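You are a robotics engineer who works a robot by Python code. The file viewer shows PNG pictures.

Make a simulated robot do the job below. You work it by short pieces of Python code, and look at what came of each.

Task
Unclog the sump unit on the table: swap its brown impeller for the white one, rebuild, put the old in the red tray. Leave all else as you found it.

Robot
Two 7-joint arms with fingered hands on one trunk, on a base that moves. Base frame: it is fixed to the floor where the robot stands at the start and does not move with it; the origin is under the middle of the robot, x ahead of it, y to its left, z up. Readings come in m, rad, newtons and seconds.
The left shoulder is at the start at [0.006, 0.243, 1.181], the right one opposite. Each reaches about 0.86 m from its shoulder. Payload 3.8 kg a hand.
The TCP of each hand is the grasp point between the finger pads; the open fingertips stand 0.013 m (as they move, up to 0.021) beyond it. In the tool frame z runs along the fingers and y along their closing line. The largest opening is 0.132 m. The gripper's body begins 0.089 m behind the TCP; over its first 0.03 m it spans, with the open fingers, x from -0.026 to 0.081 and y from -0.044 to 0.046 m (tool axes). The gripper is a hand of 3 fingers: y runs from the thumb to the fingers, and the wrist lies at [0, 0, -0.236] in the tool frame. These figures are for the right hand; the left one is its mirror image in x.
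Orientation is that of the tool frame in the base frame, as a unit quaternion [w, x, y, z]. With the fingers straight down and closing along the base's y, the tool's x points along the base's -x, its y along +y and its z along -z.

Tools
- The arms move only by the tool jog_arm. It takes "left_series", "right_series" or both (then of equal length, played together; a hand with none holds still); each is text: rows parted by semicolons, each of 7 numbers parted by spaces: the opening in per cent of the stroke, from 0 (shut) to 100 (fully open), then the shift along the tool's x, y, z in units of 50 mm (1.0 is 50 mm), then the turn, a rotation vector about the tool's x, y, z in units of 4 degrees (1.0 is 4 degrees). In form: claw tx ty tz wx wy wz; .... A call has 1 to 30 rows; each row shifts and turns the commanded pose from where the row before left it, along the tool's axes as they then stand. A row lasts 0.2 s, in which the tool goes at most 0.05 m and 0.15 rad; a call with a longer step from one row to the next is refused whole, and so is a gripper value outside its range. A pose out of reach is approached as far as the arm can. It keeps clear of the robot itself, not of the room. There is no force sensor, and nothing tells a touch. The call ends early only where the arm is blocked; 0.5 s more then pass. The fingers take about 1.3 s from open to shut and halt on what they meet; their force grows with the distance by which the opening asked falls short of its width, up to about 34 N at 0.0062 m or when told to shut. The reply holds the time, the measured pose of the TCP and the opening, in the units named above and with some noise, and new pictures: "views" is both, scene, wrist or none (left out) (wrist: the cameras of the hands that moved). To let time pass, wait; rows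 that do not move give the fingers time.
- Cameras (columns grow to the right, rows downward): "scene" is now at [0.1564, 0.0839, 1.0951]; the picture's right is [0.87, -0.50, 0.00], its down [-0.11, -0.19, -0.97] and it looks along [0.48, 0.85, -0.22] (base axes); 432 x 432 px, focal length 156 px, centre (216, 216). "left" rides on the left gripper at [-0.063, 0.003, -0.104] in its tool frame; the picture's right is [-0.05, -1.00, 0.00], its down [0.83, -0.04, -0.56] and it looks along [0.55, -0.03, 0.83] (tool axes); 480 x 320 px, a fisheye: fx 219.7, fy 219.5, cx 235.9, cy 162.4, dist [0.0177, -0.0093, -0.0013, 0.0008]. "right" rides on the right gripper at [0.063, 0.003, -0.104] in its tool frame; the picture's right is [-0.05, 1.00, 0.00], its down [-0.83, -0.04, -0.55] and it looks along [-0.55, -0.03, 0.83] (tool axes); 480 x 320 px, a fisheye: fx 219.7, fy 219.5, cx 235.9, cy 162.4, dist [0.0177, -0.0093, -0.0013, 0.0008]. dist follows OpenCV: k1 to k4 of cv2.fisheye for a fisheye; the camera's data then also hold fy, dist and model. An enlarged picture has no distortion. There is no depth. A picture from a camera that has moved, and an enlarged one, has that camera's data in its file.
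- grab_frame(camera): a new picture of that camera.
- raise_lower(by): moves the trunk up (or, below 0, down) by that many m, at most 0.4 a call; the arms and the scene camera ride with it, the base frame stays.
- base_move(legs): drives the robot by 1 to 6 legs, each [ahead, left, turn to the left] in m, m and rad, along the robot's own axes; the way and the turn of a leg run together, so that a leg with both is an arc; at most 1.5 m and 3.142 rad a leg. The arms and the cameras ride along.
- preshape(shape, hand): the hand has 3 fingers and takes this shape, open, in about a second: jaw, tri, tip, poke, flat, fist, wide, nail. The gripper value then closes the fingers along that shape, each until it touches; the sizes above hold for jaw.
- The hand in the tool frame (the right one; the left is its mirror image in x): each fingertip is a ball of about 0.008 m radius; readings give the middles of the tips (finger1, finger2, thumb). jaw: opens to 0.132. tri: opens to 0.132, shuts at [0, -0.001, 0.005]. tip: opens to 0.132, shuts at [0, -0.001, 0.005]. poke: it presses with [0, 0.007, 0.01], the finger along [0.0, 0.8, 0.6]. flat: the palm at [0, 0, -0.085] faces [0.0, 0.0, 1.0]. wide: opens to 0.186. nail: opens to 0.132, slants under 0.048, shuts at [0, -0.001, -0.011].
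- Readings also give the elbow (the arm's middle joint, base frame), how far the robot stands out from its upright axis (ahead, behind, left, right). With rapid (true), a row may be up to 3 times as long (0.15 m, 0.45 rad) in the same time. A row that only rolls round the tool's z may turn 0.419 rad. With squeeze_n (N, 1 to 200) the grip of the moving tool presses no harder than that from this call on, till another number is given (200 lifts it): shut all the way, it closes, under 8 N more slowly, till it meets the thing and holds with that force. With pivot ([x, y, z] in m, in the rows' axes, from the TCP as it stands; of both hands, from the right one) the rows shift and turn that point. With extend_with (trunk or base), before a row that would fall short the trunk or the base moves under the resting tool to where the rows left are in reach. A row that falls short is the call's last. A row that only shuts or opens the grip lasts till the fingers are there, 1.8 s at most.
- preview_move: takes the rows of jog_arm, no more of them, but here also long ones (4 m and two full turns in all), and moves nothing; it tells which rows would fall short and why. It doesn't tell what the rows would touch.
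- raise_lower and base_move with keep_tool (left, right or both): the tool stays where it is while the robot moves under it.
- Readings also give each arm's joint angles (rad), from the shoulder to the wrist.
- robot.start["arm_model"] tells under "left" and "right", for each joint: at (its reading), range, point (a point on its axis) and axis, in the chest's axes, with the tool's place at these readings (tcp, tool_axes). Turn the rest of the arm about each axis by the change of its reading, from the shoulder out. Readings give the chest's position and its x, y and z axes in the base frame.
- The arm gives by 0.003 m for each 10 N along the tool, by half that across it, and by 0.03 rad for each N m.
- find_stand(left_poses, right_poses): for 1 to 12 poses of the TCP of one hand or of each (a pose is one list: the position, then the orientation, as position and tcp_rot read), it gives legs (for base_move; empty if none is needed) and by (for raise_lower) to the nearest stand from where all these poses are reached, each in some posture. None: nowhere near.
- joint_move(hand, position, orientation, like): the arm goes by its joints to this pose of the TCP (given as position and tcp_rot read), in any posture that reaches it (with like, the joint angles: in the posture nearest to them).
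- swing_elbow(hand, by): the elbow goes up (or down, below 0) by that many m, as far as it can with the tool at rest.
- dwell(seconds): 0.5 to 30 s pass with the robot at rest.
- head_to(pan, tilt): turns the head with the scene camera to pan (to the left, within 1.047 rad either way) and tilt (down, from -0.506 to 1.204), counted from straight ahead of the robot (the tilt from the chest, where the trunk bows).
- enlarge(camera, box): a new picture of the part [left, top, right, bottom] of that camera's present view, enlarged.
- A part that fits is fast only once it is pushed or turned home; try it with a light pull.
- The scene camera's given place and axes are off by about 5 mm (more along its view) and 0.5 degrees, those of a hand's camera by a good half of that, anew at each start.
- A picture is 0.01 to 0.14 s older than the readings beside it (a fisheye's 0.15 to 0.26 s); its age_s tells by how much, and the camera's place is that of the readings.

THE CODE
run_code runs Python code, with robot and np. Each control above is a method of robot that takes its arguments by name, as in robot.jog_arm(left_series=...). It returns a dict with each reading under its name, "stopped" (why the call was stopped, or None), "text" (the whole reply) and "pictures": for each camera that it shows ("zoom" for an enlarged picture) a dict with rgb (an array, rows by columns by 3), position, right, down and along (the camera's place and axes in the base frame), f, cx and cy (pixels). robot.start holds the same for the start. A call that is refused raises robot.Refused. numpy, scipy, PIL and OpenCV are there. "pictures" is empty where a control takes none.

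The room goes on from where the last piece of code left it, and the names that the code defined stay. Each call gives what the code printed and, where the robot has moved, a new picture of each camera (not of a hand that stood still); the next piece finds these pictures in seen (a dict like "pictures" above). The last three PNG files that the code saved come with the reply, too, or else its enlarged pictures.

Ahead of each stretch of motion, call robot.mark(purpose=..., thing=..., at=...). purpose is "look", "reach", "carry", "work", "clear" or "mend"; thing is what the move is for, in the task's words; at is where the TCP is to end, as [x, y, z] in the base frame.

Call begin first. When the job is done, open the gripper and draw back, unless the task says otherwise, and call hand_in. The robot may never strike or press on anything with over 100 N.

Request:
begin()

```text
The code runs in /workdir/runs/start0.
t: 0.0
left_position: [0.3085, 0.4029, 1.0629]
left_tcp_rot: [-0.001, 0.0, 1.0, 0.0]
left_width: 0.1319
left_shape: jaw
left_fingertips: [[-0.0122, 0.0738, 0.0058], [0.012, 0.0745, 0.0048], [-0.0004, -0.0753, 0.0034]]
left_joint angles: [0.223, 2.164, -0.082, 2.093, -1.035, 1.312, -1.108]
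left_elbow: [0.0373, 0.5095, 1.3601]
right_position: [0.3719, 0.0057, 1.0345]
right_tcp_rot: [0.0, 0.001, 1.0, 0.0]
right_width: 0.1319
right_shape: jaw
right_fingertips: [[0.0121, 0.074, 0.005], [-0.0125, 0.074, 0.0044], [0.0004, -0.0747, 0.0038]]
right_joint angles: [1.831, 0.656, -1.312, 1.817, 1.792, -1.534, -0.026]
right_elbow: [0.3359, -0.2894, 1.2749]
trunk travel left (down, up): [-0.482, 0.0]
robot x, y, heading: [-0.0001, 0.0009, -0.001]
stands out: [0.424, 0.28, 0.589, 0.343]
chest position: [-0.0172, 0.0002, 1.1832]
chest axes: [[0.9927, 0.0, -0.121], [0.0, 1.0, 0.0], [0.121, 0.0, 0.9927]]
head pan, tilt: [1.051, 0.227]
at 0 s; pictures: scene, right, left
```

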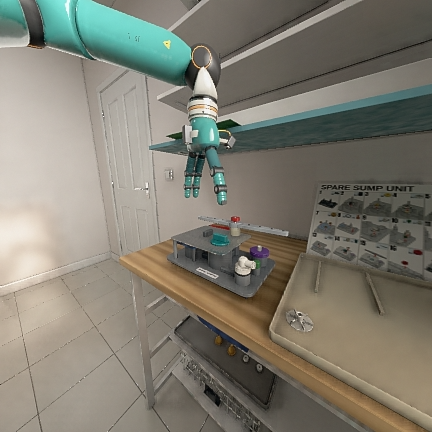

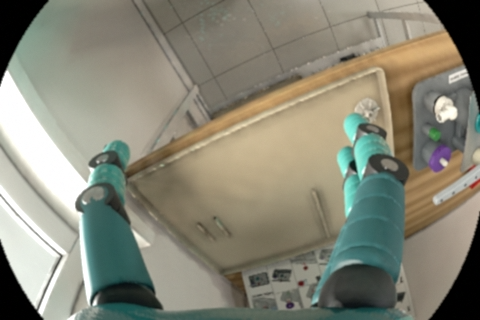

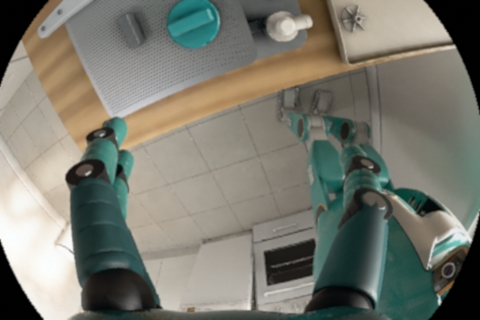

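```python
print(robot.start.keys())
for k,v in robot.start['pictures'].items():
    print(k,{a:b for a,b in v.items() if a!='rgb'})
print(robot.start['arm_model'])
from PIL import Image
def sv(p,name):
    Image.fromarray(p['rgb']).save(name)
r=robot.enlarge(camera='scene',box=[300,170,432,302]); sv(r['pictures']['zoom'],'a.png'); print(r['text'])
r=robot.enlarge(camera='scene',box=[160,190,300,330]); sv(r['pictures']['zoom'],'b.png')
print({a:b for a,b in r['pictures']['zoom'].items() if a!='rgb'}, r['pictures']['zoom']['rgb'].shape)
```

```text
dict_keys(['stopped', 'text', 't', 'left_position', 'left_tcp_rot', 'left_width', 'left_shape', 'left_fingertips', 'left_joint angles', 'left_elbow', 'right_position', 'right_tcp_rot', 'right_width', 'right_shape', 'right_fingertips', 'right_joint angles', 'right_elbow', 'trunk travel left (down, up)', 'robot x, y, heading', 'stands out', 'chest position', 'chest axes', 'head pan, tilt', 'pictures', 'arm_model'])
scene {'position': array([0.1564, 0.0839, 1.0951]), 'right': array([ 0.8674, -0.4976,  0.    ]), 'down': array([-0.1118, -0.1948, -0.9744]), 'along': array([ 0.4849,  0.8453, -0.2246]), 'f': 156.5, 'cx': 216.0, 'cy': 216.0, 'age_s': 0.03}
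right {'position': array([0.3095, 0.0089, 1.1395]), 'right': array([0.0548, 0.9985, 0.0024]), 'down': array([ 0.8295, -0.0468,  0.5565]), 'along': array([ 0.5558, -0.0285, -0.8308]), 'f': 219.7, 'cx': 235.9, 'cy': 162.4, 'fy': 219.5, 'dist': array([ 0.0177, -0.0093, -0.0013,  0.0008]), 'model': 'fisheye', 'age_s': 0.231}
left {'position': array([0.3704, 0.4051, 1.1672]), 'right': array([ 5.170e-02, -9.986e-01,  4.000e-04]), 'down': array([-0.8306, -0.0428,  0.5554]), 'along': array([-0.5545, -0.029 , -0.8316]), 'f': 219.7, 'cx': 235.9, 'cy': 162.4, 'fy': 219.5, 'dist': array([ 0.0177, -0.0093, -0.0013,  0.0008]), 'model': 'fisheye', 'age_s': 0.21}
{'left': {'at': [0.22427, 2.16403, -0.08273, 2.09265, -1.03446, 1.31179, -1.10794], 'range': [[-1.15192, 2.96706], [-0.40143, 2.56563], [-2.56563, 2.56563], [0.03491, 2.51327], [-2.86234, 2.86234], [-2.00713, 2.00713], [-3.00197, 3.00197]], 'point': [[0.02, 0.1739, 0.0], [0.0245, 0.2428, 0.0005], [0.0183, 0.3232, 0.0539], [0.0331, 0.5102, 0.1828], [0.1307, 0.4901, 0.1849], [0.3108, 0.4028, 0.1546], [0.3174, 0.4028, 0.1]], 'axis': [[0.0, -0.9553, -0.2955], [0.975, -0.0657, 0.2124], [0.0643, -0.8313, -0.5522], [0.1315, 0.5555, -0.821], [-0.8896, 0.4316, 0.1495], [0.4432, 0.8948, 0.0541], [-0.1211, -0.0001, 0.9926]], 'slides': [False, False, False, False, False, False, False], 'tcp': [0.3394, 0.4028, -0.08], 'tool_axes': [[-0.9926, -0.0001, -0.1211], [-0.0001, 1.0, 0.0001], [0.1211, 0.0001, -0.9926]]}, 'right': {'at': [1.83155, 0.65607, -1.31301, 1.81741, 1.79263, -1.53432, -0.02548], 'range': [[-1.15192, 2.96706], [-0.40143, 2.56563], [-2.56563, 2.56563], [0.03491, 2.51327], [-2.86234, 2.86234], [-2.00713, 2.00713], [-3.00197, 3.00197]], 'point': [[0.02, -0.1739, 0.0], [0.0397, -0.2353, 0.0245], [0.1273, -0.2606, 0.0568], [0.3394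, -0.2912, 0.1336], [0.3702, -0.1966, 0.1404], [0.3765, 0.0056, 0.1339], [0.3831, 0.0056, 0.0793]], 'axis': [[0.0, -0.9553, 0.2955], [0.2577, -0.2855, -0.9231], [0.9056, -0.2616, 0.3338], [-0.3351, 0.0411, 0.9413], [0.031, 0.999, -0.0326], [0.9923, -0.0269, 0.1206], [0.1206, 0.0005, -0.9927]], 'slides': [False, False, False, False, False, False, False], 'tcp': [0.405, 0.0057, -0.1008], 'tool_axes': [[-0.9927, 0.0014, -0.1206], [0.0014, 1.0, 0.0006], [0.1206, 0.0005, -0.9927]]}}
3.27 times; it has an f, cx and cy of its own
{'position': array([0.1564, 0.0839, 1.0951]), 'right': array([ 0.8674, -0.4976,  0.    ]), 'down': array([-0.1118, -0.1948, -0.9744]), 'along': array([ 0.4849,  0.8453, -0.2246]), 'f': 483.1, 'cx': 172.8, 'cy': 80.2, 'age_s': 0.03} (432, 432, 3)
at 0 s; pictures: a.png, b.png
```

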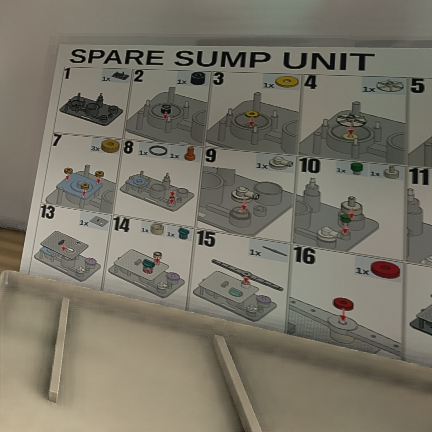

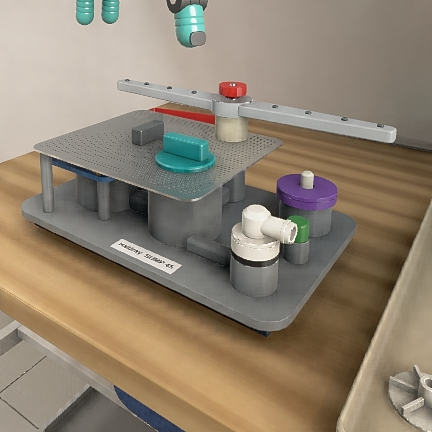

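```python
robot.mark(purpose='look',thing='assembly poster',at=[0.3719,0.0057,1.0345])
r=robot.head_to(pan=0.35,tilt=0.3); print(r['text'])
sv(r['pictures']['scene'],'a.png')
print({a:b for a,b in r['pictures']['scene'].items() if a!='rgb'})
```

```text
t: 1.5
left_position: [0.3085, 0.4029, 1.0629]
left_tcp_rot: [-0.001, 0.0, 1.0, 0.0]
left_width: 0.1319
left_shape: jaw
left_fingertips: [[-0.0122, 0.0738, 0.0058], [0.012, 0.0745, 0.0048], [-0.0004, -0.0753, 0.0034]]
left_joint angles: [0.223, 2.164, -0.082, 2.093, -1.035, 1.312, -1.108]
left_elbow: [0.0373, 0.5095, 1.3601]
right_position: [0.3719, 0.0057, 1.0345]
right_tcp_rot: [0.0, 0.001, 1.0, 0.0]
right_width: 0.1319
right_shape: jaw
right_fingertips: [[0.0121, 0.074, 0.005], [-0.0125, 0.074, 0.0044], [0.0004, -0.0747, 0.0038]]
right_joint angles: [1.831, 0.656, -1.312, 1.817, 1.792, -1.534, -0.026]
right_elbow: [0.3359, -0.2894, 1.2749]
trunk travel left (down, up): [-0.482, 0.0]
robot x, y, heading: [-0.0001, 0.0009, -0.001]
stands out: [0.424, 0.28, 0.589, 0.343]
chest position: [-0.0172, 0.0002, 1.1832]
chest axes: [[0.9927, 0.0, -0.121], [0.0, 1.0, 0.0], [0.121, 0.0, 0.9927]]
head pan, tilt: [0.351, 0.298]
{'position': array([0.1991, 0.0332, 1.0882]), 'right': array([ 0.3431, -0.9393,  0.    ]), 'down': array([-0.2762, -0.1009, -0.9558]), 'along': array([ 0.8978,  0.328 , -0.2941]), 'f': 156.5, 'cx': 216.0, 'cy': 216.0, 'age_s': 0.039}
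at 1 s; pictures: scene, a.png
```

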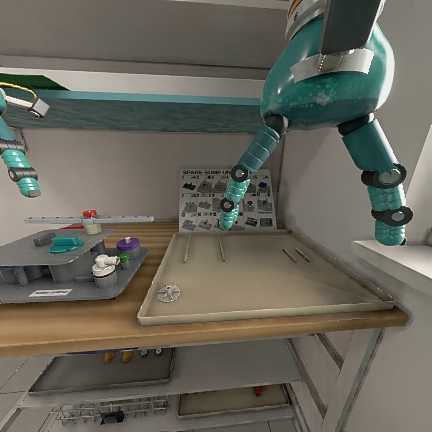

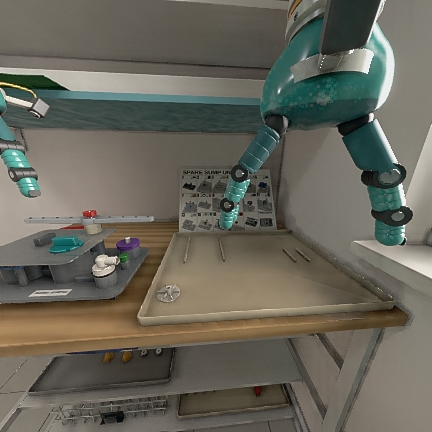

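```python
def zoom(cam,box,name=None,up=2):
    r=robot.enlarge(camera=cam,box=box); p=r['pictures']['zoom']
    if name:
        im=Image.fromarray(p['rgb']); im=im.resize((im.width*up,im.height*up),Image.LANCZOS); im.save(name)
    return p
zoom('scene',[175,163,247,235],'a.png')
zoom('scene',[215,163,287,235],'b.png')
zoom('right',[230,230,420,320],'c.png')
```

```text
at 1 s; pictures: a.png, b.png, c.png
```

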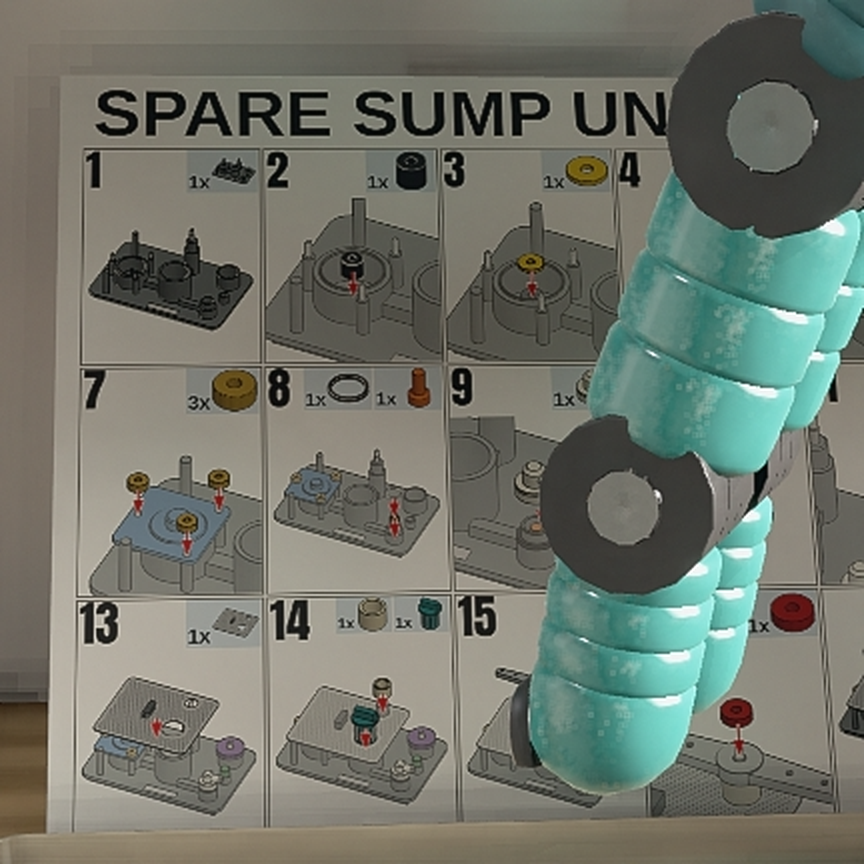

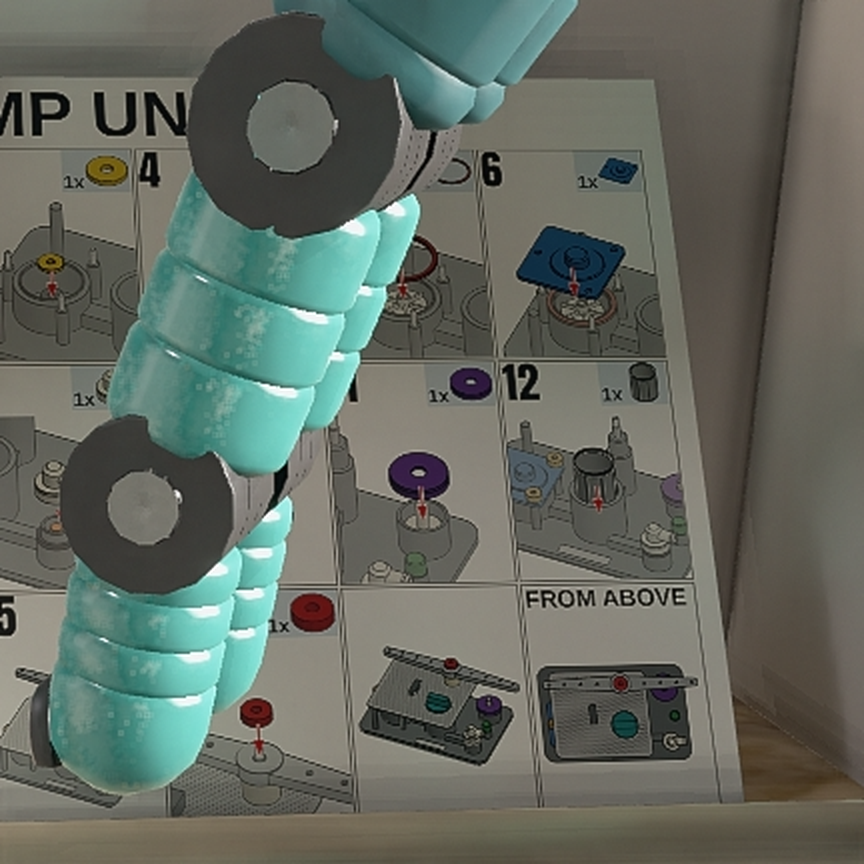

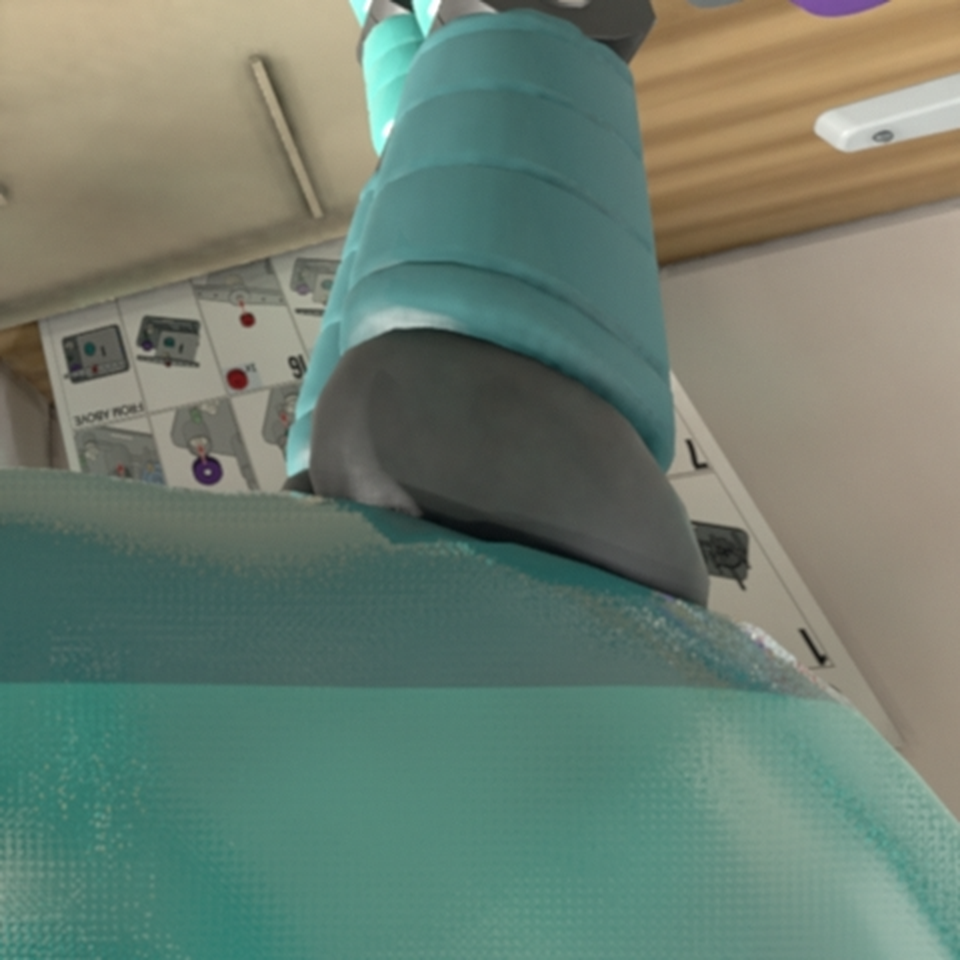

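```python
import cv2
from scipy.spatial.transform import Rotation as Rot
def ray(p,u,v):
    if p.get('model')=='fisheye':
        K=np.array([[p['f'],0,p['cx']],[0,p['fy'],p['cy']],[0,0,1.]])
        x,y=cv2.fisheye.undistortPoints(np.array([[[u,v]]],float),K,np.array(p['dist'],float))[0,0]
    else:
        x=(u-p['cx'])/p['f']; y=(v-p['cy'])/p.get('fy',p['f'])
    d=np.array(p['along'])+x*np.array(p['right'])+y*np.array(p['down'])
    return np.array(p['position']),d/np.linalg.norm(d)
def proj(p,X):
    X=np.atleast_2d(np.array(X,float))-p['position']
    c=np.stack([X@p['right'],X@p['down'],X@p['along']],1)
    if p.get('model')=='fisheye':
        r=np.hypot(c[:,0],c[:,1]); th=np.arctan2(r,c[:,2]); k=p['dist']
        td=th*(1+k[0]*th**2+k[1]*th**4+k[2]*th**6+k[3]*th**8)
        return np.stack([p['cx']+p['f']*td*c[:,0]/r,p['cy']+p['fy']*td*c[:,1]/r],1)
    return np.stack([p['cx']+p['f']*c[:,0]/c[:,2],p['cy']+p.get('fy',p['f'])*c[:,1]/c[:,2]],1)
def onz(p,u,v,z):
    o,d=ray(p,u,v); return o+d*(z-o[2])/d[2]
def tri(*obs):
    A=np.zeros((3,3));b=np.zeros(3);rs=[]
    for p,u,v in obs:
        o,d=ray(p,u,v); M=np.eye(3)-np.outer(d,d); A+=M;b+=M@o; rs.append((o,M))
    X=np.linalg.solve(A,b)
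    return X.round(4),[round(float(np.linalg.norm(M@(X-o))),4) for o,M in rs]
def zoom(cam,box,name=None,up=2):
    r=robot.enlarge(camera=cam,box=box); p=dict(r['pictures']['zoom'])
    im=Image.fromarray(p['rgb']); im=im.resize((im.width*up,im.height*up),Image.LANCZOS)
    p['rgb']=np.array(im); p['f']*=up; p['cx']=p['cx']*up; p['cy']=p['cy']*up
    if 'fy' in p: p['fy']*=up
    if name: im.save(name)
    return p
zl=zoom('left',[60,0,260,130],'a.png')
zl2=zoom('left',[240,0,400,80],'b.png')
zr=zoom('right',[340,50,480,220],'c.png')
for z in (zl,zl2,zr): print({a:b for a,b in z.items() if a!='rgb'},z['rgb'].shape)
```

```text
{'position': array([0.3704, 0.4051, 1.1672]), 'right': array([ 5.170e-02, -9.986e-01,  4.000e-04]), 'down': array([-0.8306, -0.0428,  0.5553]), 'along': array([-0.5545, -0.029 , -0.8316]), 'f': 633.2, 'cx': 874.2, 'cy': 931.0, 'age_s': 0.186} (960, 960, 3)
{'position': array([0.3704, 0.4051, 1.1672]), 'right': array([ 5.170e-02, -9.986e-01,  4.000e-04]), 'down': array([-0.8306, -0.0428,  0.5553]), 'along': array([-0.5545, -0.029 , -0.8316]), 'f': 800.0, 'cx': -16.0, 'cy': 1119.8, 'age_s': 0.186} (960, 960, 3)
{'position': array([0.3095, 0.0089, 1.1395]), 'right': array([0.0548, 0.9985, 0.0024]), 'down': array([ 0.8295, -0.0469,  0.5565]), 'along': array([ 0.5558, -0.0285, -0.8308]), 'f': 223.8, 'cx': 479.6, 'cy': 479.6, 'age_s': 0.24} (960, 960, 3)
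at 1 s; pictures: a.png, b.png, c.png
```

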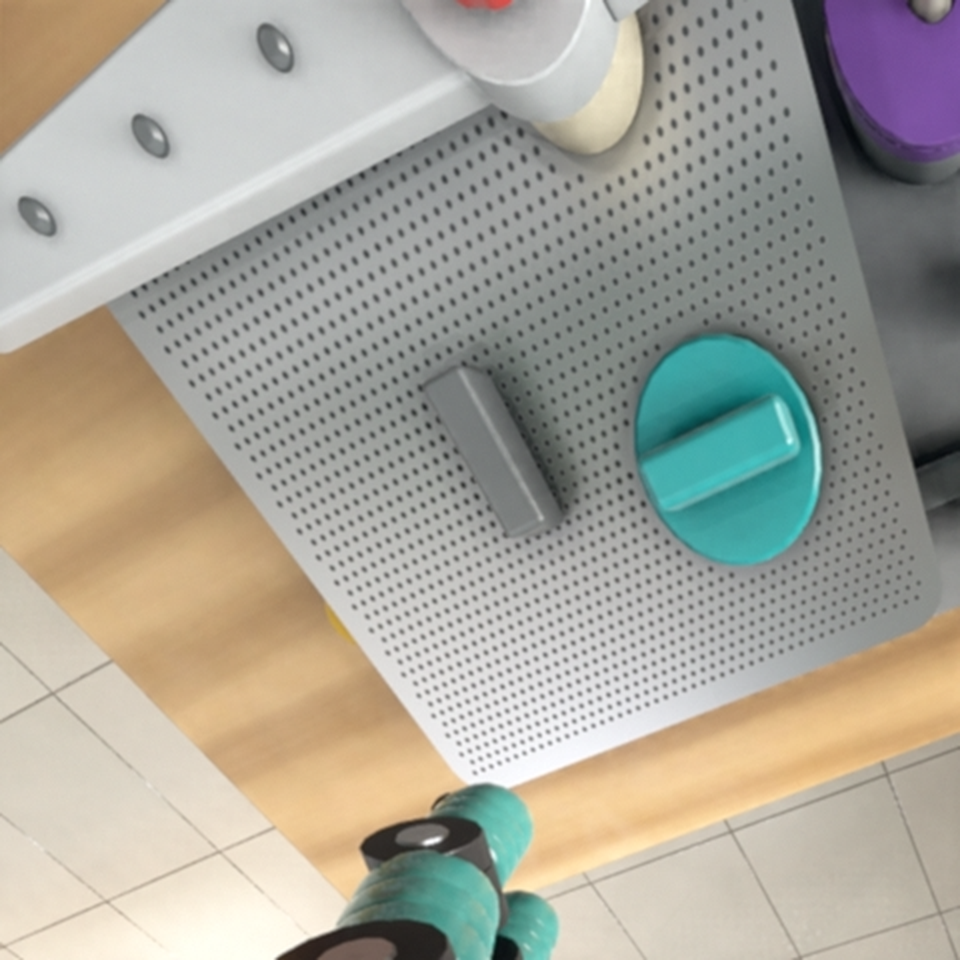

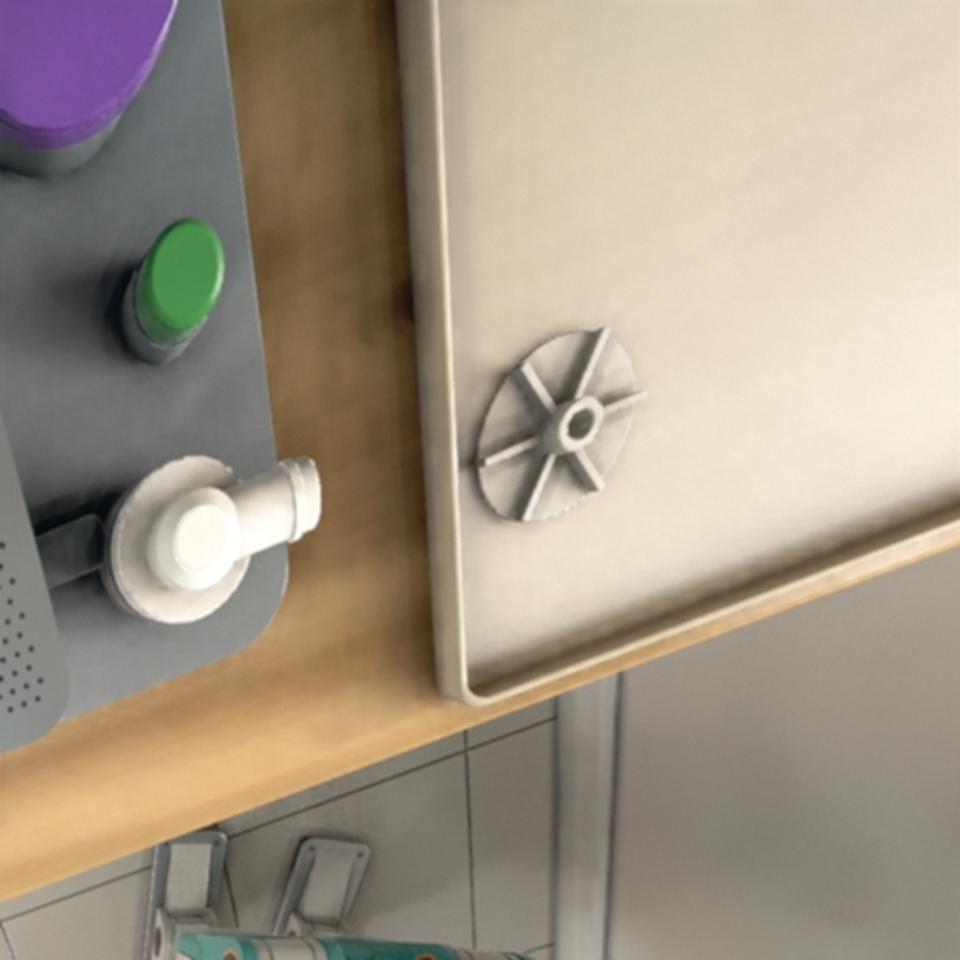

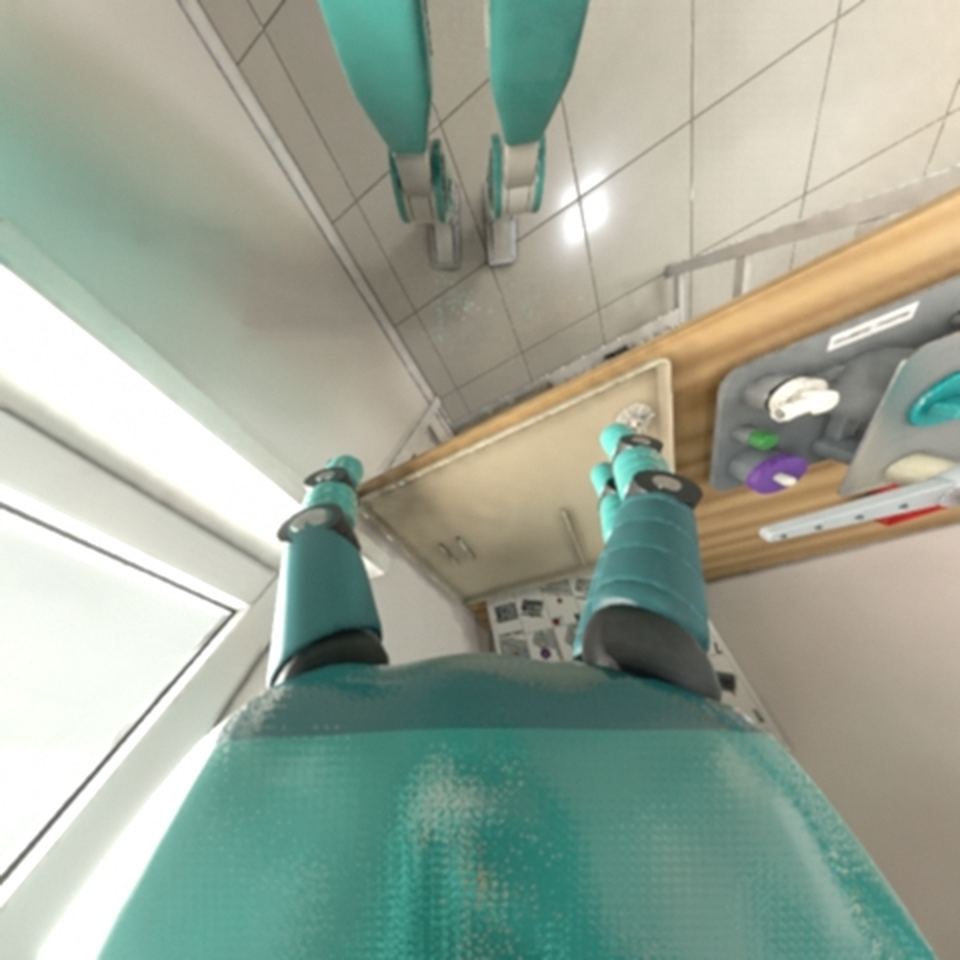

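```python
zs=zoom('scene',[0,170,160,330],'a.png')
zs2=zoom('scene',[130,225,250,345],'b.png')
zs3=zoom('scene',[250,200,432,382],'c.png')
```

```text
at 1 s; pictures: a.png, b.png, c.png
```

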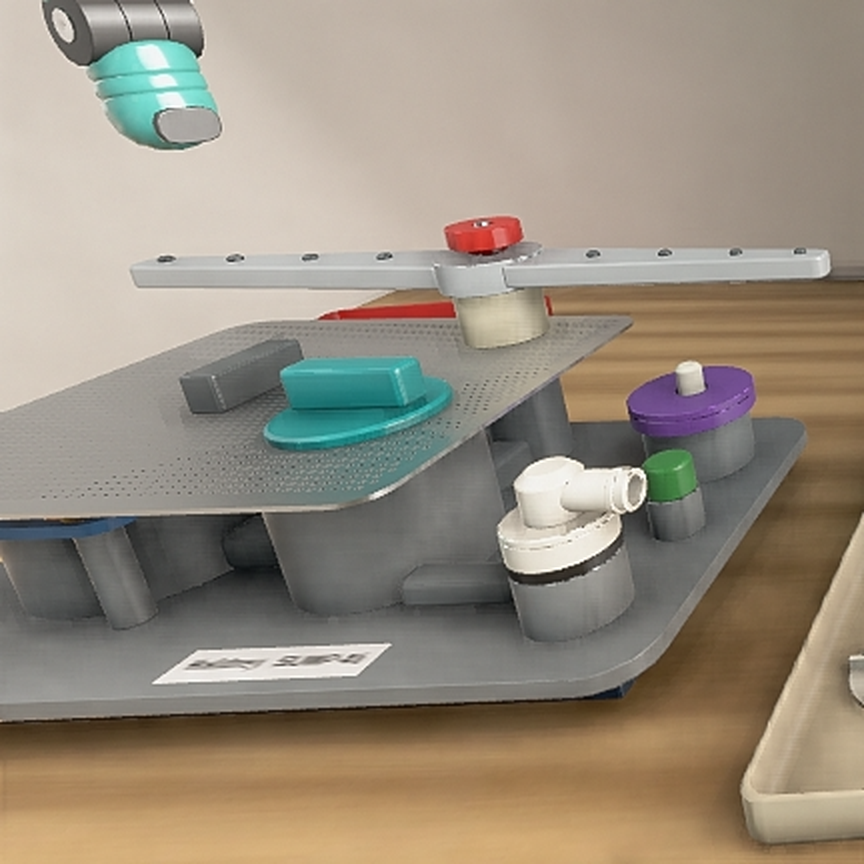

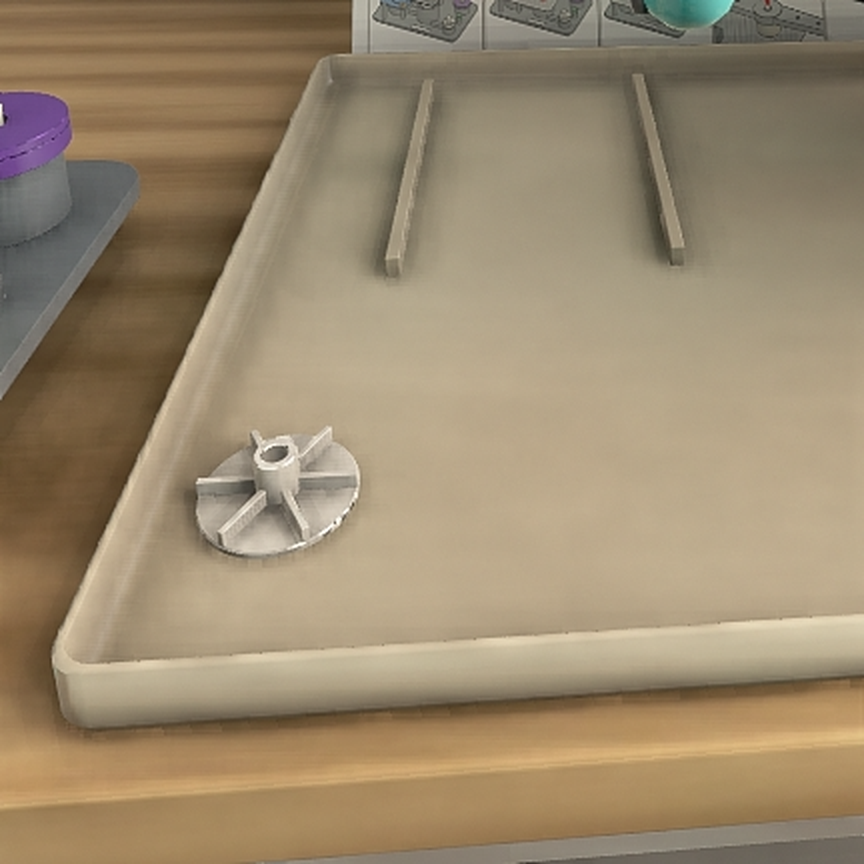

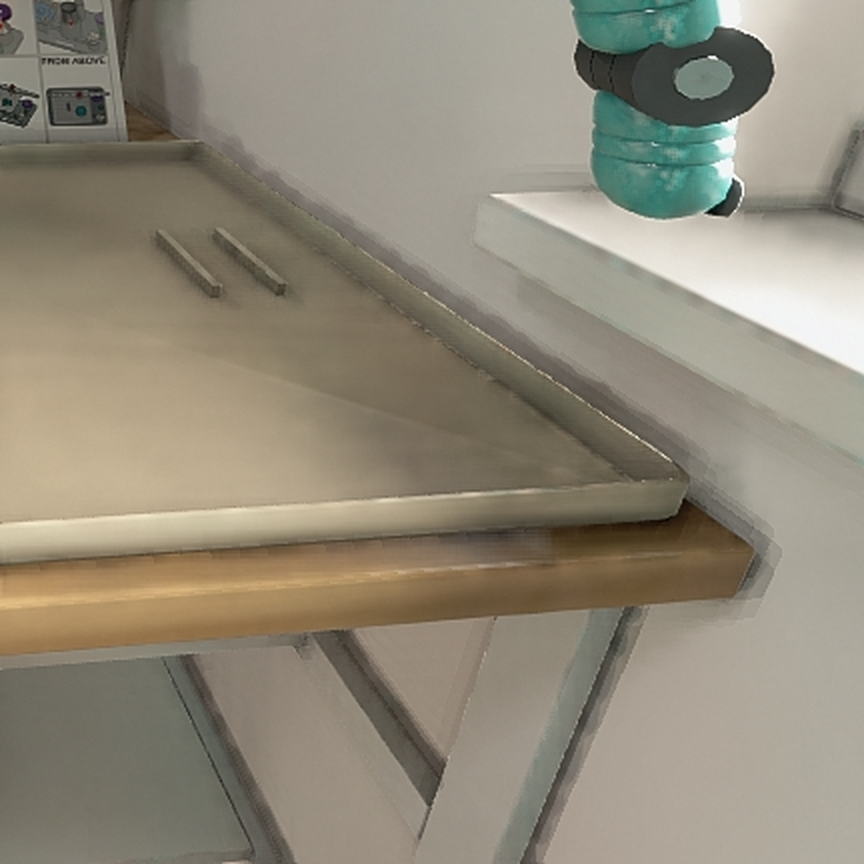

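```python
print('imp hub',tri((zs2,276,453),(zl2,581,422)))
print('tray corner top',tri((zs2,62,662),(zl2,470,698)))
print('green',tri((zs,668,459),(zl2,185,273)))
print('elbow top',tri((zs,548,466),(zl2,200,535)))
print('teal handle near right',tri((zs,398,374),(zl,795,445)))
print('teal handle far right',tri((zs,416,358),(zl,778,398)))
print('teal handle near left',tri((zs,282,372),(zl,665,510)))
print('grey handle near left',tri((zs,181,378),(zl,505,536)))
print('grey handle near right',tri((zs,212,377),(zl,545,520)))
print('grey handle far right',tri((zs,297,340),(zl,462,365)))
print('nozzles',tri((zs,385,256),(zl,275,47)),tri((zs,310,257),(zl,150,135)),tri((zs,236,258),(zl,36,215)))
print('purple pin',tri((zs,688,364),(zl,935,0)))
```

```text
imp hub (array([0.422 , 0.2233, 0.8428]), [0.0002, 0.0002])
tray corner top (array([0.3463, 0.2285, 0.8439]), [0.0005, 0.0005])
green (array([0.4373, 0.3586, 0.886 ]), [0.0, 0.0])
elbow top (array([0.3839, 0.3506, 0.9149]), [0.0001, 0.0001])
teal handle near right (array([0.384 , 0.4284, 0.9404]), [0.0003, 0.0003])
teal handle far right (array([0.3936, 0.4327, 0.9427]), [0.0005, 0.0005])
teal handle near left (array([0.3664, 0.4668, 0.9429]), [0.0005, 0.0005])
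grey handle near left (array([0.3569, 0.5192, 0.9359]), [0.0005, 0.0005])
grey handle near right (array([0.3613, 0.5057, 0.9366]), [0.001, 0.001])
grey handle far right (array([0.3959, 0.5199, 0.9371]), [0.0013, 0.0013])
nozzles (array([0.4404, 0.5298, 0.9624]), [0.001, 0.001]) (array([0.4269, 0.5619, 0.9624]), [0.0013, 0.0013]) (array([0.4137, 0.5941, 0.9622]), [0.0013, 0.0013])
purple pin (array([0.4795, 0.3939, 0.9067]), [0.003, 0.003])
at 1 s; pictures: none, as the robot has not moved
```

```python
S0=robot.start['pictures']['scene']
print('tray rim', [onz(zs2,62,662,.8439).round(3),onz(zs2,326,58,.8439).round(3),onz(zs3,200,141,.8439).round(3),onz(zs3,688,480,.8439).round(3)])
print('tray foot corner',tri((zs2,85,728),(zl2,452,700)))
for z in (0.82,0.825):
  print('table edge',[onz(zs2,0,808,z).round(3),onz(zs2,860,738,z).round(3),onz(zs3,750,548,z).round(3), onz(S0,120,257,z).round(3)])
print('table edge by left cam',[onz(zl2,0,895,0.823).round(3),onz(zl2,550,700,.823).round(3),onz(zl,520,890,.823).round(3),onz(zl,960,745,.823).round(3)],onz(zl,0,548,.823).round(3),onz(zl,350,895,.823).round(3))
print('ribs',[onz(zs2,u,v,.832).round(3) for u,v in [(393,261),(428,81),(677,250),(638,75)]],[onz(zs3,u,v,.832).round(3) for u,v in [(216,288),(160,231),(281,286),(219,229)]])
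zoom('scene',[0,60,280,340],'a.png')
zoom('scene',[55,195,125,265],'b.png')
```

```text
tray rim [array([0.347, 0.228, 0.844]), array([0.677, 0.378, 0.844]), array([ 0.872, -0.056,  0.844]), array([ 0.541, -0.207,  0.844])]
tray foot corner (array([0.3447, 0.2246, 0.8255]), [0.0014, 0.0014])
table edge [array([0.328, 0.232, 0.82 ]), array([0.412, 0.048, 0.82 ]), array([ 0.539, -0.231,  0.82 ]), array([0.113, 0.714, 0.82 ])]
table edge [array([0.325, 0.228, 0.825]), array([0.408, 0.048, 0.825]), array([ 0.533, -0.226,  0.825]), array([0.113, 0.703, 0.825])]
table edge by left cam [array([0.259, 0.392, 0.823]), array([0.345, 0.186, 0.823]), array([0.16 , 0.616, 0.823]), array([0.265, 0.353, 0.823])] [0.334 0.81  0.823] [0.151 0.724 0.823]
ribs [array([0.536, 0.252, 0.832]), array([0.692, 0.324, 0.832]), array([0.582, 0.148, 0.832]), array([0.739, 0.219, 0.832])] [array([ 0.648, -0.047,  0.832]), array([ 0.712, -0.018,  0.832]), array([ 0.664, -0.085,  0.832]), array([ 0.73 , -0.057,  0.832])]
at 1 s; pictures: a.png, b.png
```

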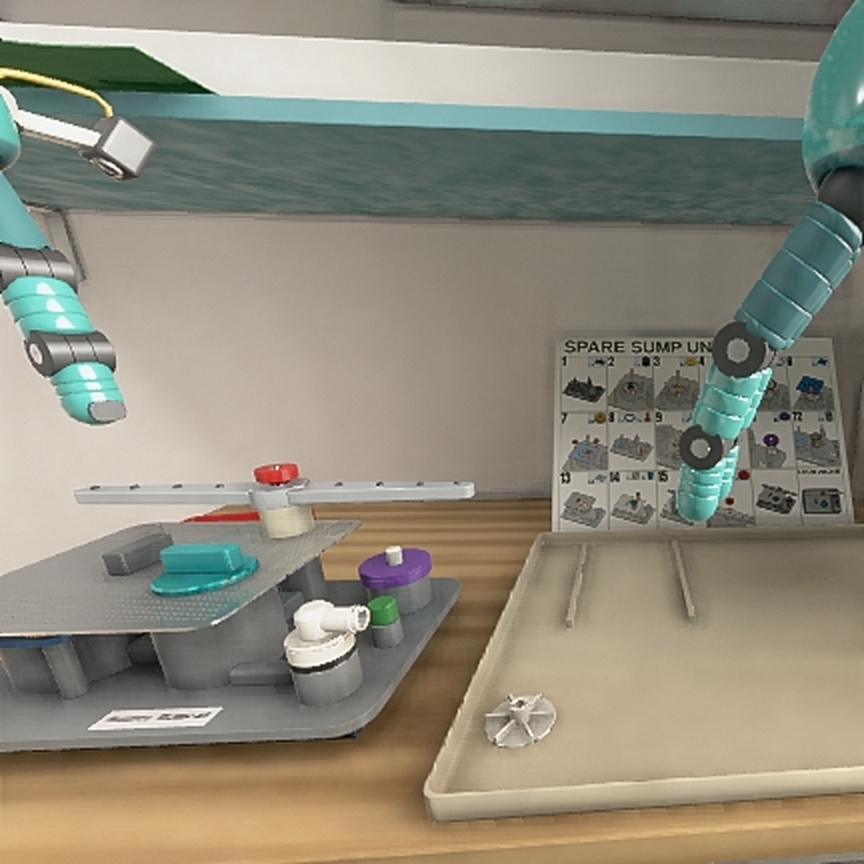

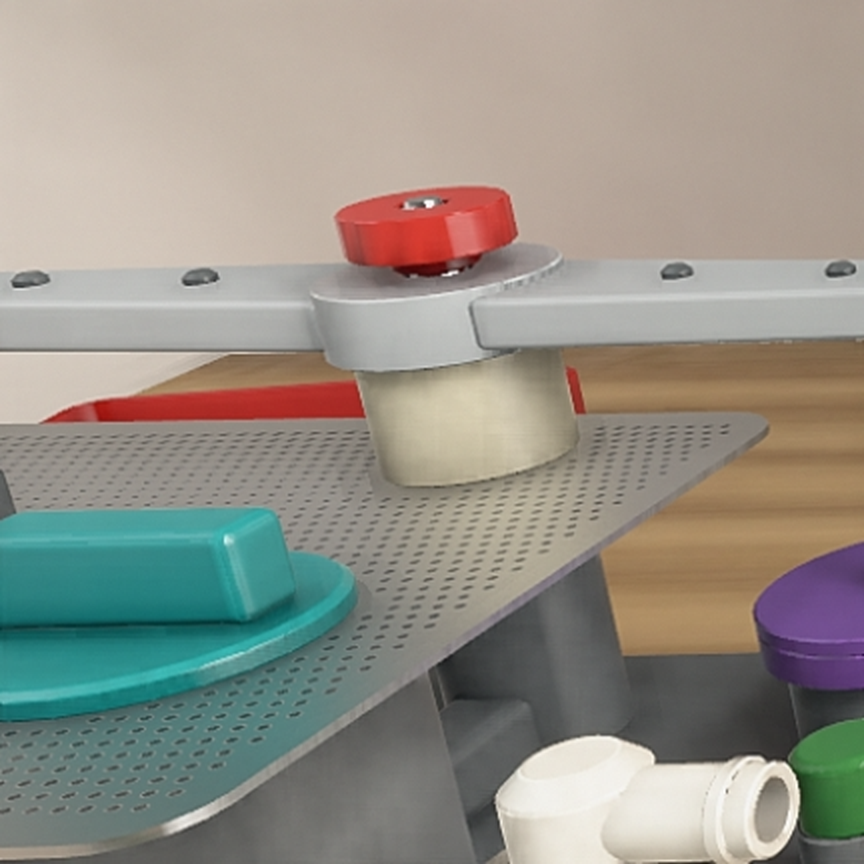

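```python
TH=np.radians(24.3); cs,sn=np.cos(TH),np.sin(TH)
RT=np.array([[cs,-sn,0],[sn,cs,0],[0,0,1]])   # table frame -> base
def T(X): return (np.array(X,float)@RT)
def B(X): return RT@np.array(X,float)
def onu(p,a,b,u):
    o,d=ray(p,a,b); o=T(o); d=T(d); return o+d*(u-o[0])/d[0]
za=zoom('scene',[0,60,280,340])
back=T(onz(za,500,498,.822)); print('back',back)
j=onu(za,500,219,back[0]); print('junction',j, onu(za,100,210,back[0]))
print('front low',T(onz(za,500,125,j[2])),T(onz(za,750,137,j[2])),T(onz(za,100,113,j[2])), T(onz(S0,150,149,j[2])),T(onz(S0,430,113,j[2])))
zb=zoom('scene',[0,0,290,140],'a.png')
r=robot.enlarge(camera='scene',box=[0,300,432,432]); sv(r['pictures']['zoom'],'b.png')
Image.fromarray(S0['rgb']).resize((1080,1080),Image.LANCZOS).save('c.png')
```

```text
back [0.98376888 0.17159    0.822     ]
junction [0.98376888 0.12967071 1.24423507] [0.98376888 0.6600784  1.24726696]
front low [0.64864331 0.04602778 1.24423507] [ 0.65811536 -0.15565912  1.24423507] [0.64843196 0.33680491 1.24423507] [0.65780132 0.76257807 1.24423507] [ 0.78929453 -0.14923429  1.24423507]
at 1 s; pictures: a.png, b.png, c.png
```

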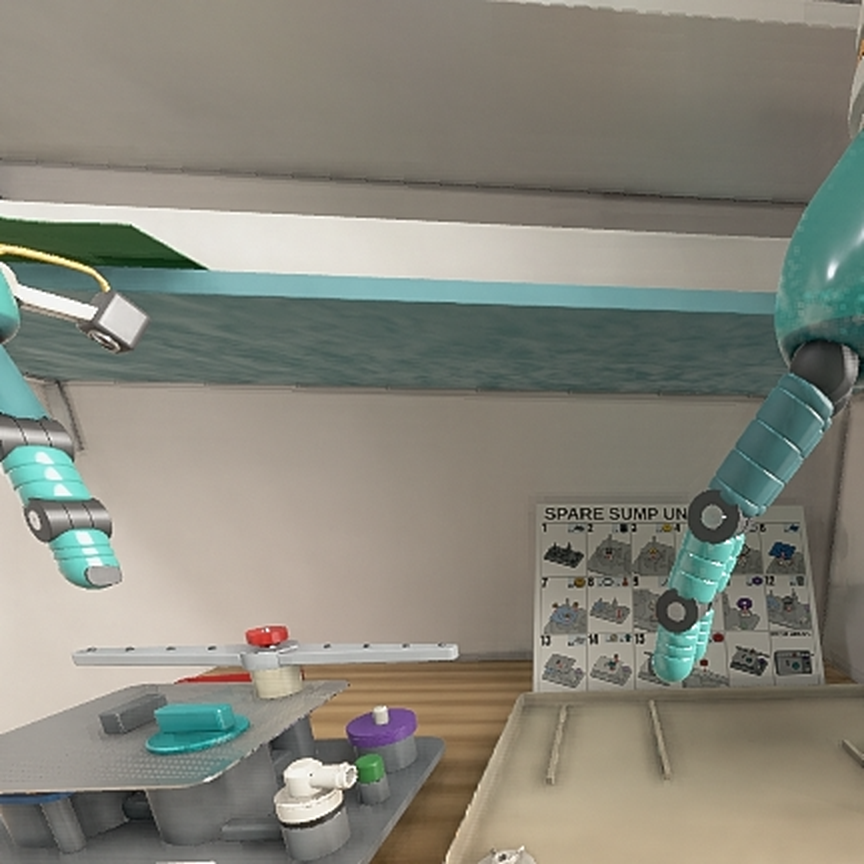

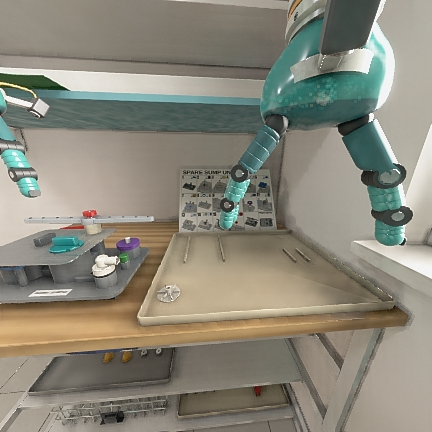

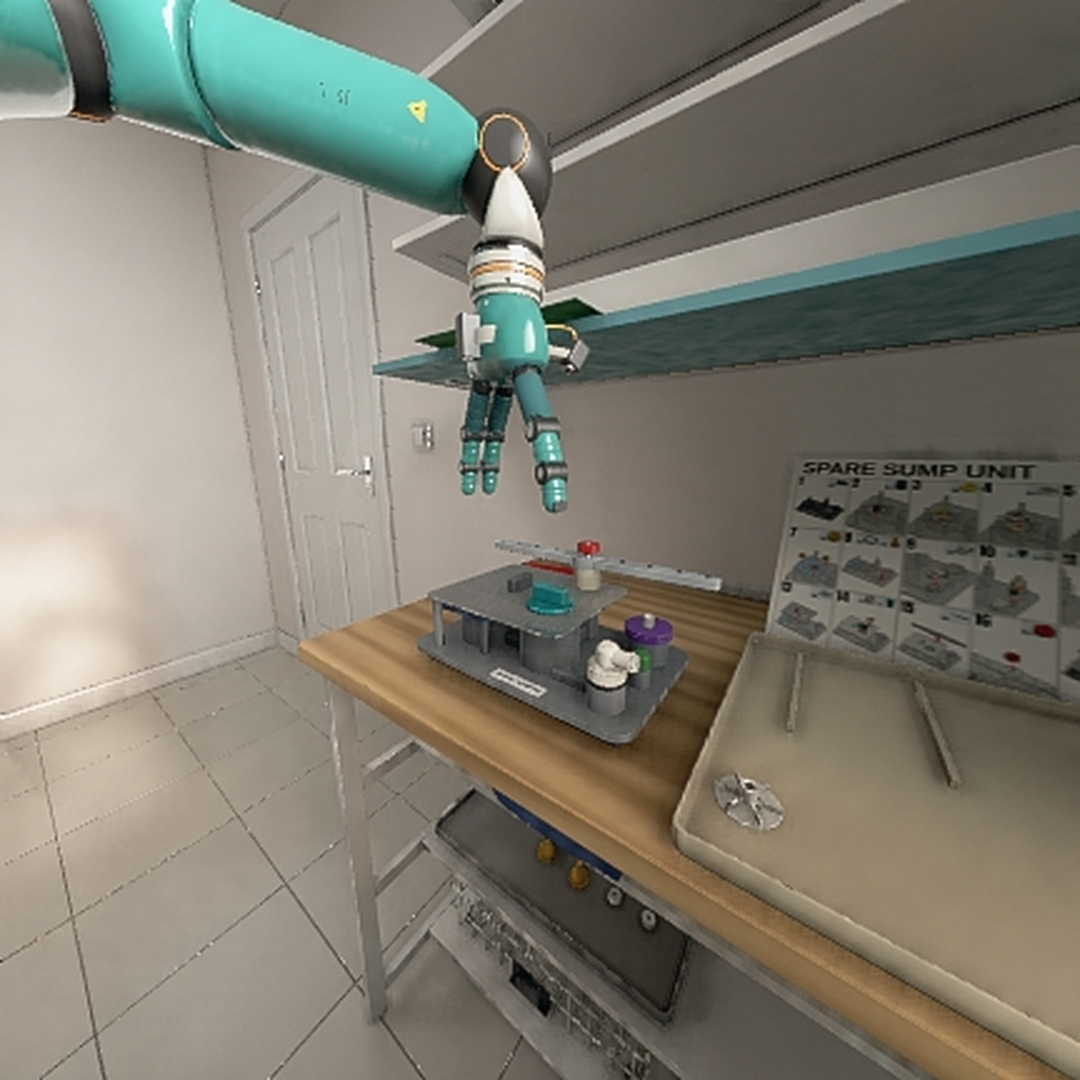

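```python
def Rtool(yaw=0,tilt=0,side=0):
    # table frame: yaw about vertical (deg); tilt>0 leans the wrist toward the robot; side>0 leans wrist to the right
    R0=np.array([[-1,0,0],[0,1,0],[0,0,-1.]])
    return RT@Rot.from_euler('y',-tilt,degrees=True).as_matrix()@Rot.from_euler('x',side,degrees=True).as_matrix()@Rot.from_euler('z',yaw,degrees=True).as_matrix()@R0
def quat(R):
    q=Rot.from_matrix(R).as_quat(); return [float(q[3]),float(q[0]),float(q[1]),float(q[2])]
def pose(X,R): return [float(a) for a in B(X)]+quat(R)
print(T(Rtool(0,15)[:,2]),T(Rtool(0,0,15)[:,2]))
print('feet',onz(zr,445,268,.03),onz(zr,503,265,.03))
print('red nut',T(tri((zs,484,224),(S0,588/2.5,543/2.5))[0]), T(onz(zl,487,-20,.98)))
ps=[pose([.618,.251,.98],Rtool()),pose([.618,.251,1.04],Rtool(0,10)),pose([.53,.38,.88],Rtool()),pose([.4765,.03,.84],Rtool()),pose([.66,-.05,.85],Rtool()),pose([.47,-.15,.84],Rtool())]
r=robot.find_stand(right_poses=ps); print(r['text'])
ps+= [pose([.74,.45,.88],Rtool(0,20))]
r=robot.find_stand(right_poses=ps); print(r['text'])
```

```text
[ 2.58819045e-01  2.39230921e-18 -9.65925826e-01] [ 4.26482767e-18  2.58819045e-01 -9.65925826e-01]
feet [ 0.11581147 -0.10433353  0.03      ] [0.11928949 0.10720752 0.03      ]
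red nut [0.62177851 0.25513318 0.976     ] [0.60189421 0.25235543 0.98      ]
legs: [[0.15, 0.3, 0.0]]
by: -0.1
legs: [[0.0, 0.45, 0.0], [0.0, 0.0, 0.262]]
by: -0.1
at 1 s; pictures: scene
```

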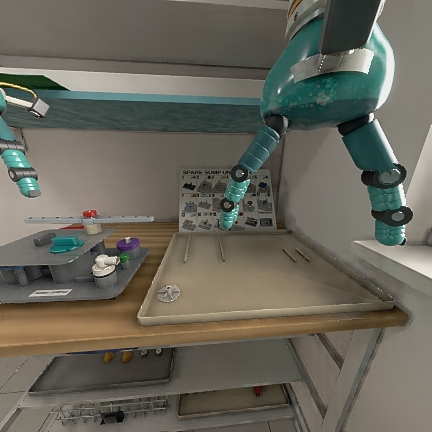

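```python
robot.mark(purpose='reach',thing='sump unit',at=[float(a) for a in B([0.492,0.326,1.0345])])
r=robot.base_move(legs=[[0.0504,0.340,0.425]]); print(r['text'])
r=robot.head_to(pan=0.0,tilt=0.5)
print(T([*r['robot x, y, heading'][:2],0]),np.degrees(r['robot x, y, heading'][2]))
S1=r['pictures']['scene']
zoom('scene',[0,0,432,432],'a.png')
```

```text
t: 5.2
left_position: [0.0902, 0.8375, 1.0632]
left_tcp_rot: [-0.001, -0.213, 0.977, -0.001]
left_width: 0.1319
left_shape: jaw
left_fingertips: [[-0.0122, 0.0738, 0.0058], [0.012, 0.0745, 0.0048], [-0.0004, -0.0753, 0.0034]]
left_joint angles: [0.223, 2.164, -0.082, 2.093, -1.035, 1.312, -1.108]
left_elbow: [-0.2007, 0.8232, 1.359]
right_position: [0.312, 0.5017, 1.0339]
right_tcp_rot: [0.0, -0.212, 0.977, 0.001]
right_width: 0.1319
right_shape: jaw
right_fingertips: [[0.0121, 0.074, 0.005], [-0.0125, 0.074, 0.0044], [0.0004, -0.0747, 0.0038]]
right_joint angles: [1.831, 0.656, -1.312, 1.817, 1.792, -1.534, -0.026]
right_elbow: [0.4025, 0.2176, 1.2757]
trunk travel left (down, up): [-0.482, 0.0]
robot x, y, heading: [-0.022, 0.3393, 0.425]
stands out: [0.424, 0.28, 0.588, 0.343]
chest position: [-0.04, 0.3345, 1.1831]
chest axes: [[0.9028, 0.4127, -0.1206], [-0.4157, 0.9095, 0.0005], [0.1099, 0.0497, 0.9927]]
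head pan, tilt: [0.351, 0.298]
[0.11960826 0.31860702 0.        ] 24.350706293059986
at 6 s; pictures: scene, right, left, a.png
```

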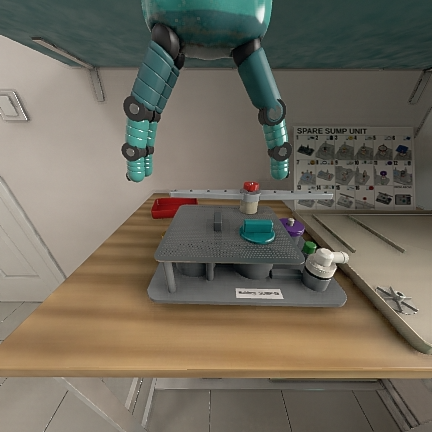

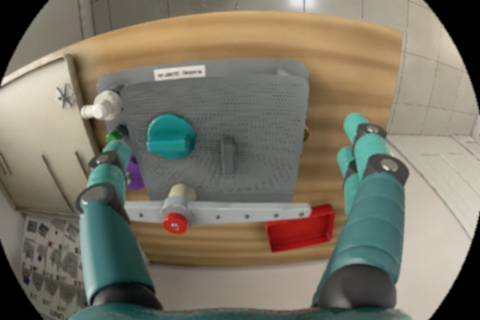

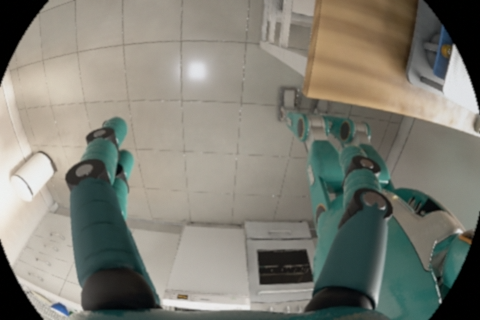

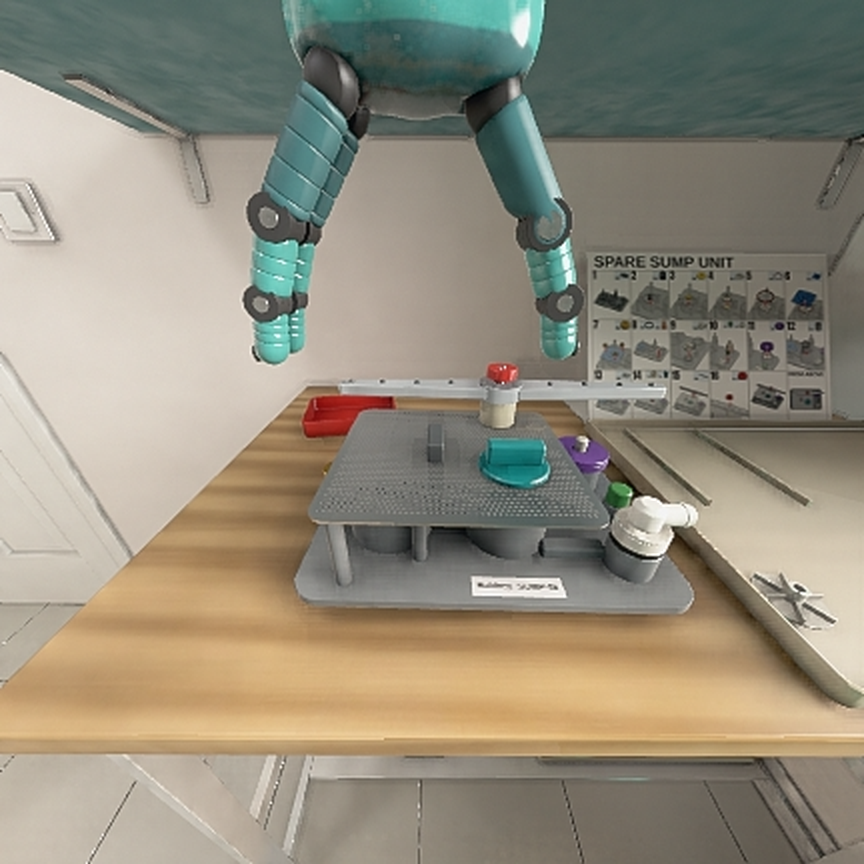

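```python
p=zoom('scene',[292,124,364,196],'a.png',up=3)
p=zoom('scene',[346,124,418,196],'b.png',up=3)
p=zoom('scene',[292,160,364,232],'c.png',up=3)
```

```text
at 6 s; pictures: a.png, b.png, c.png
```

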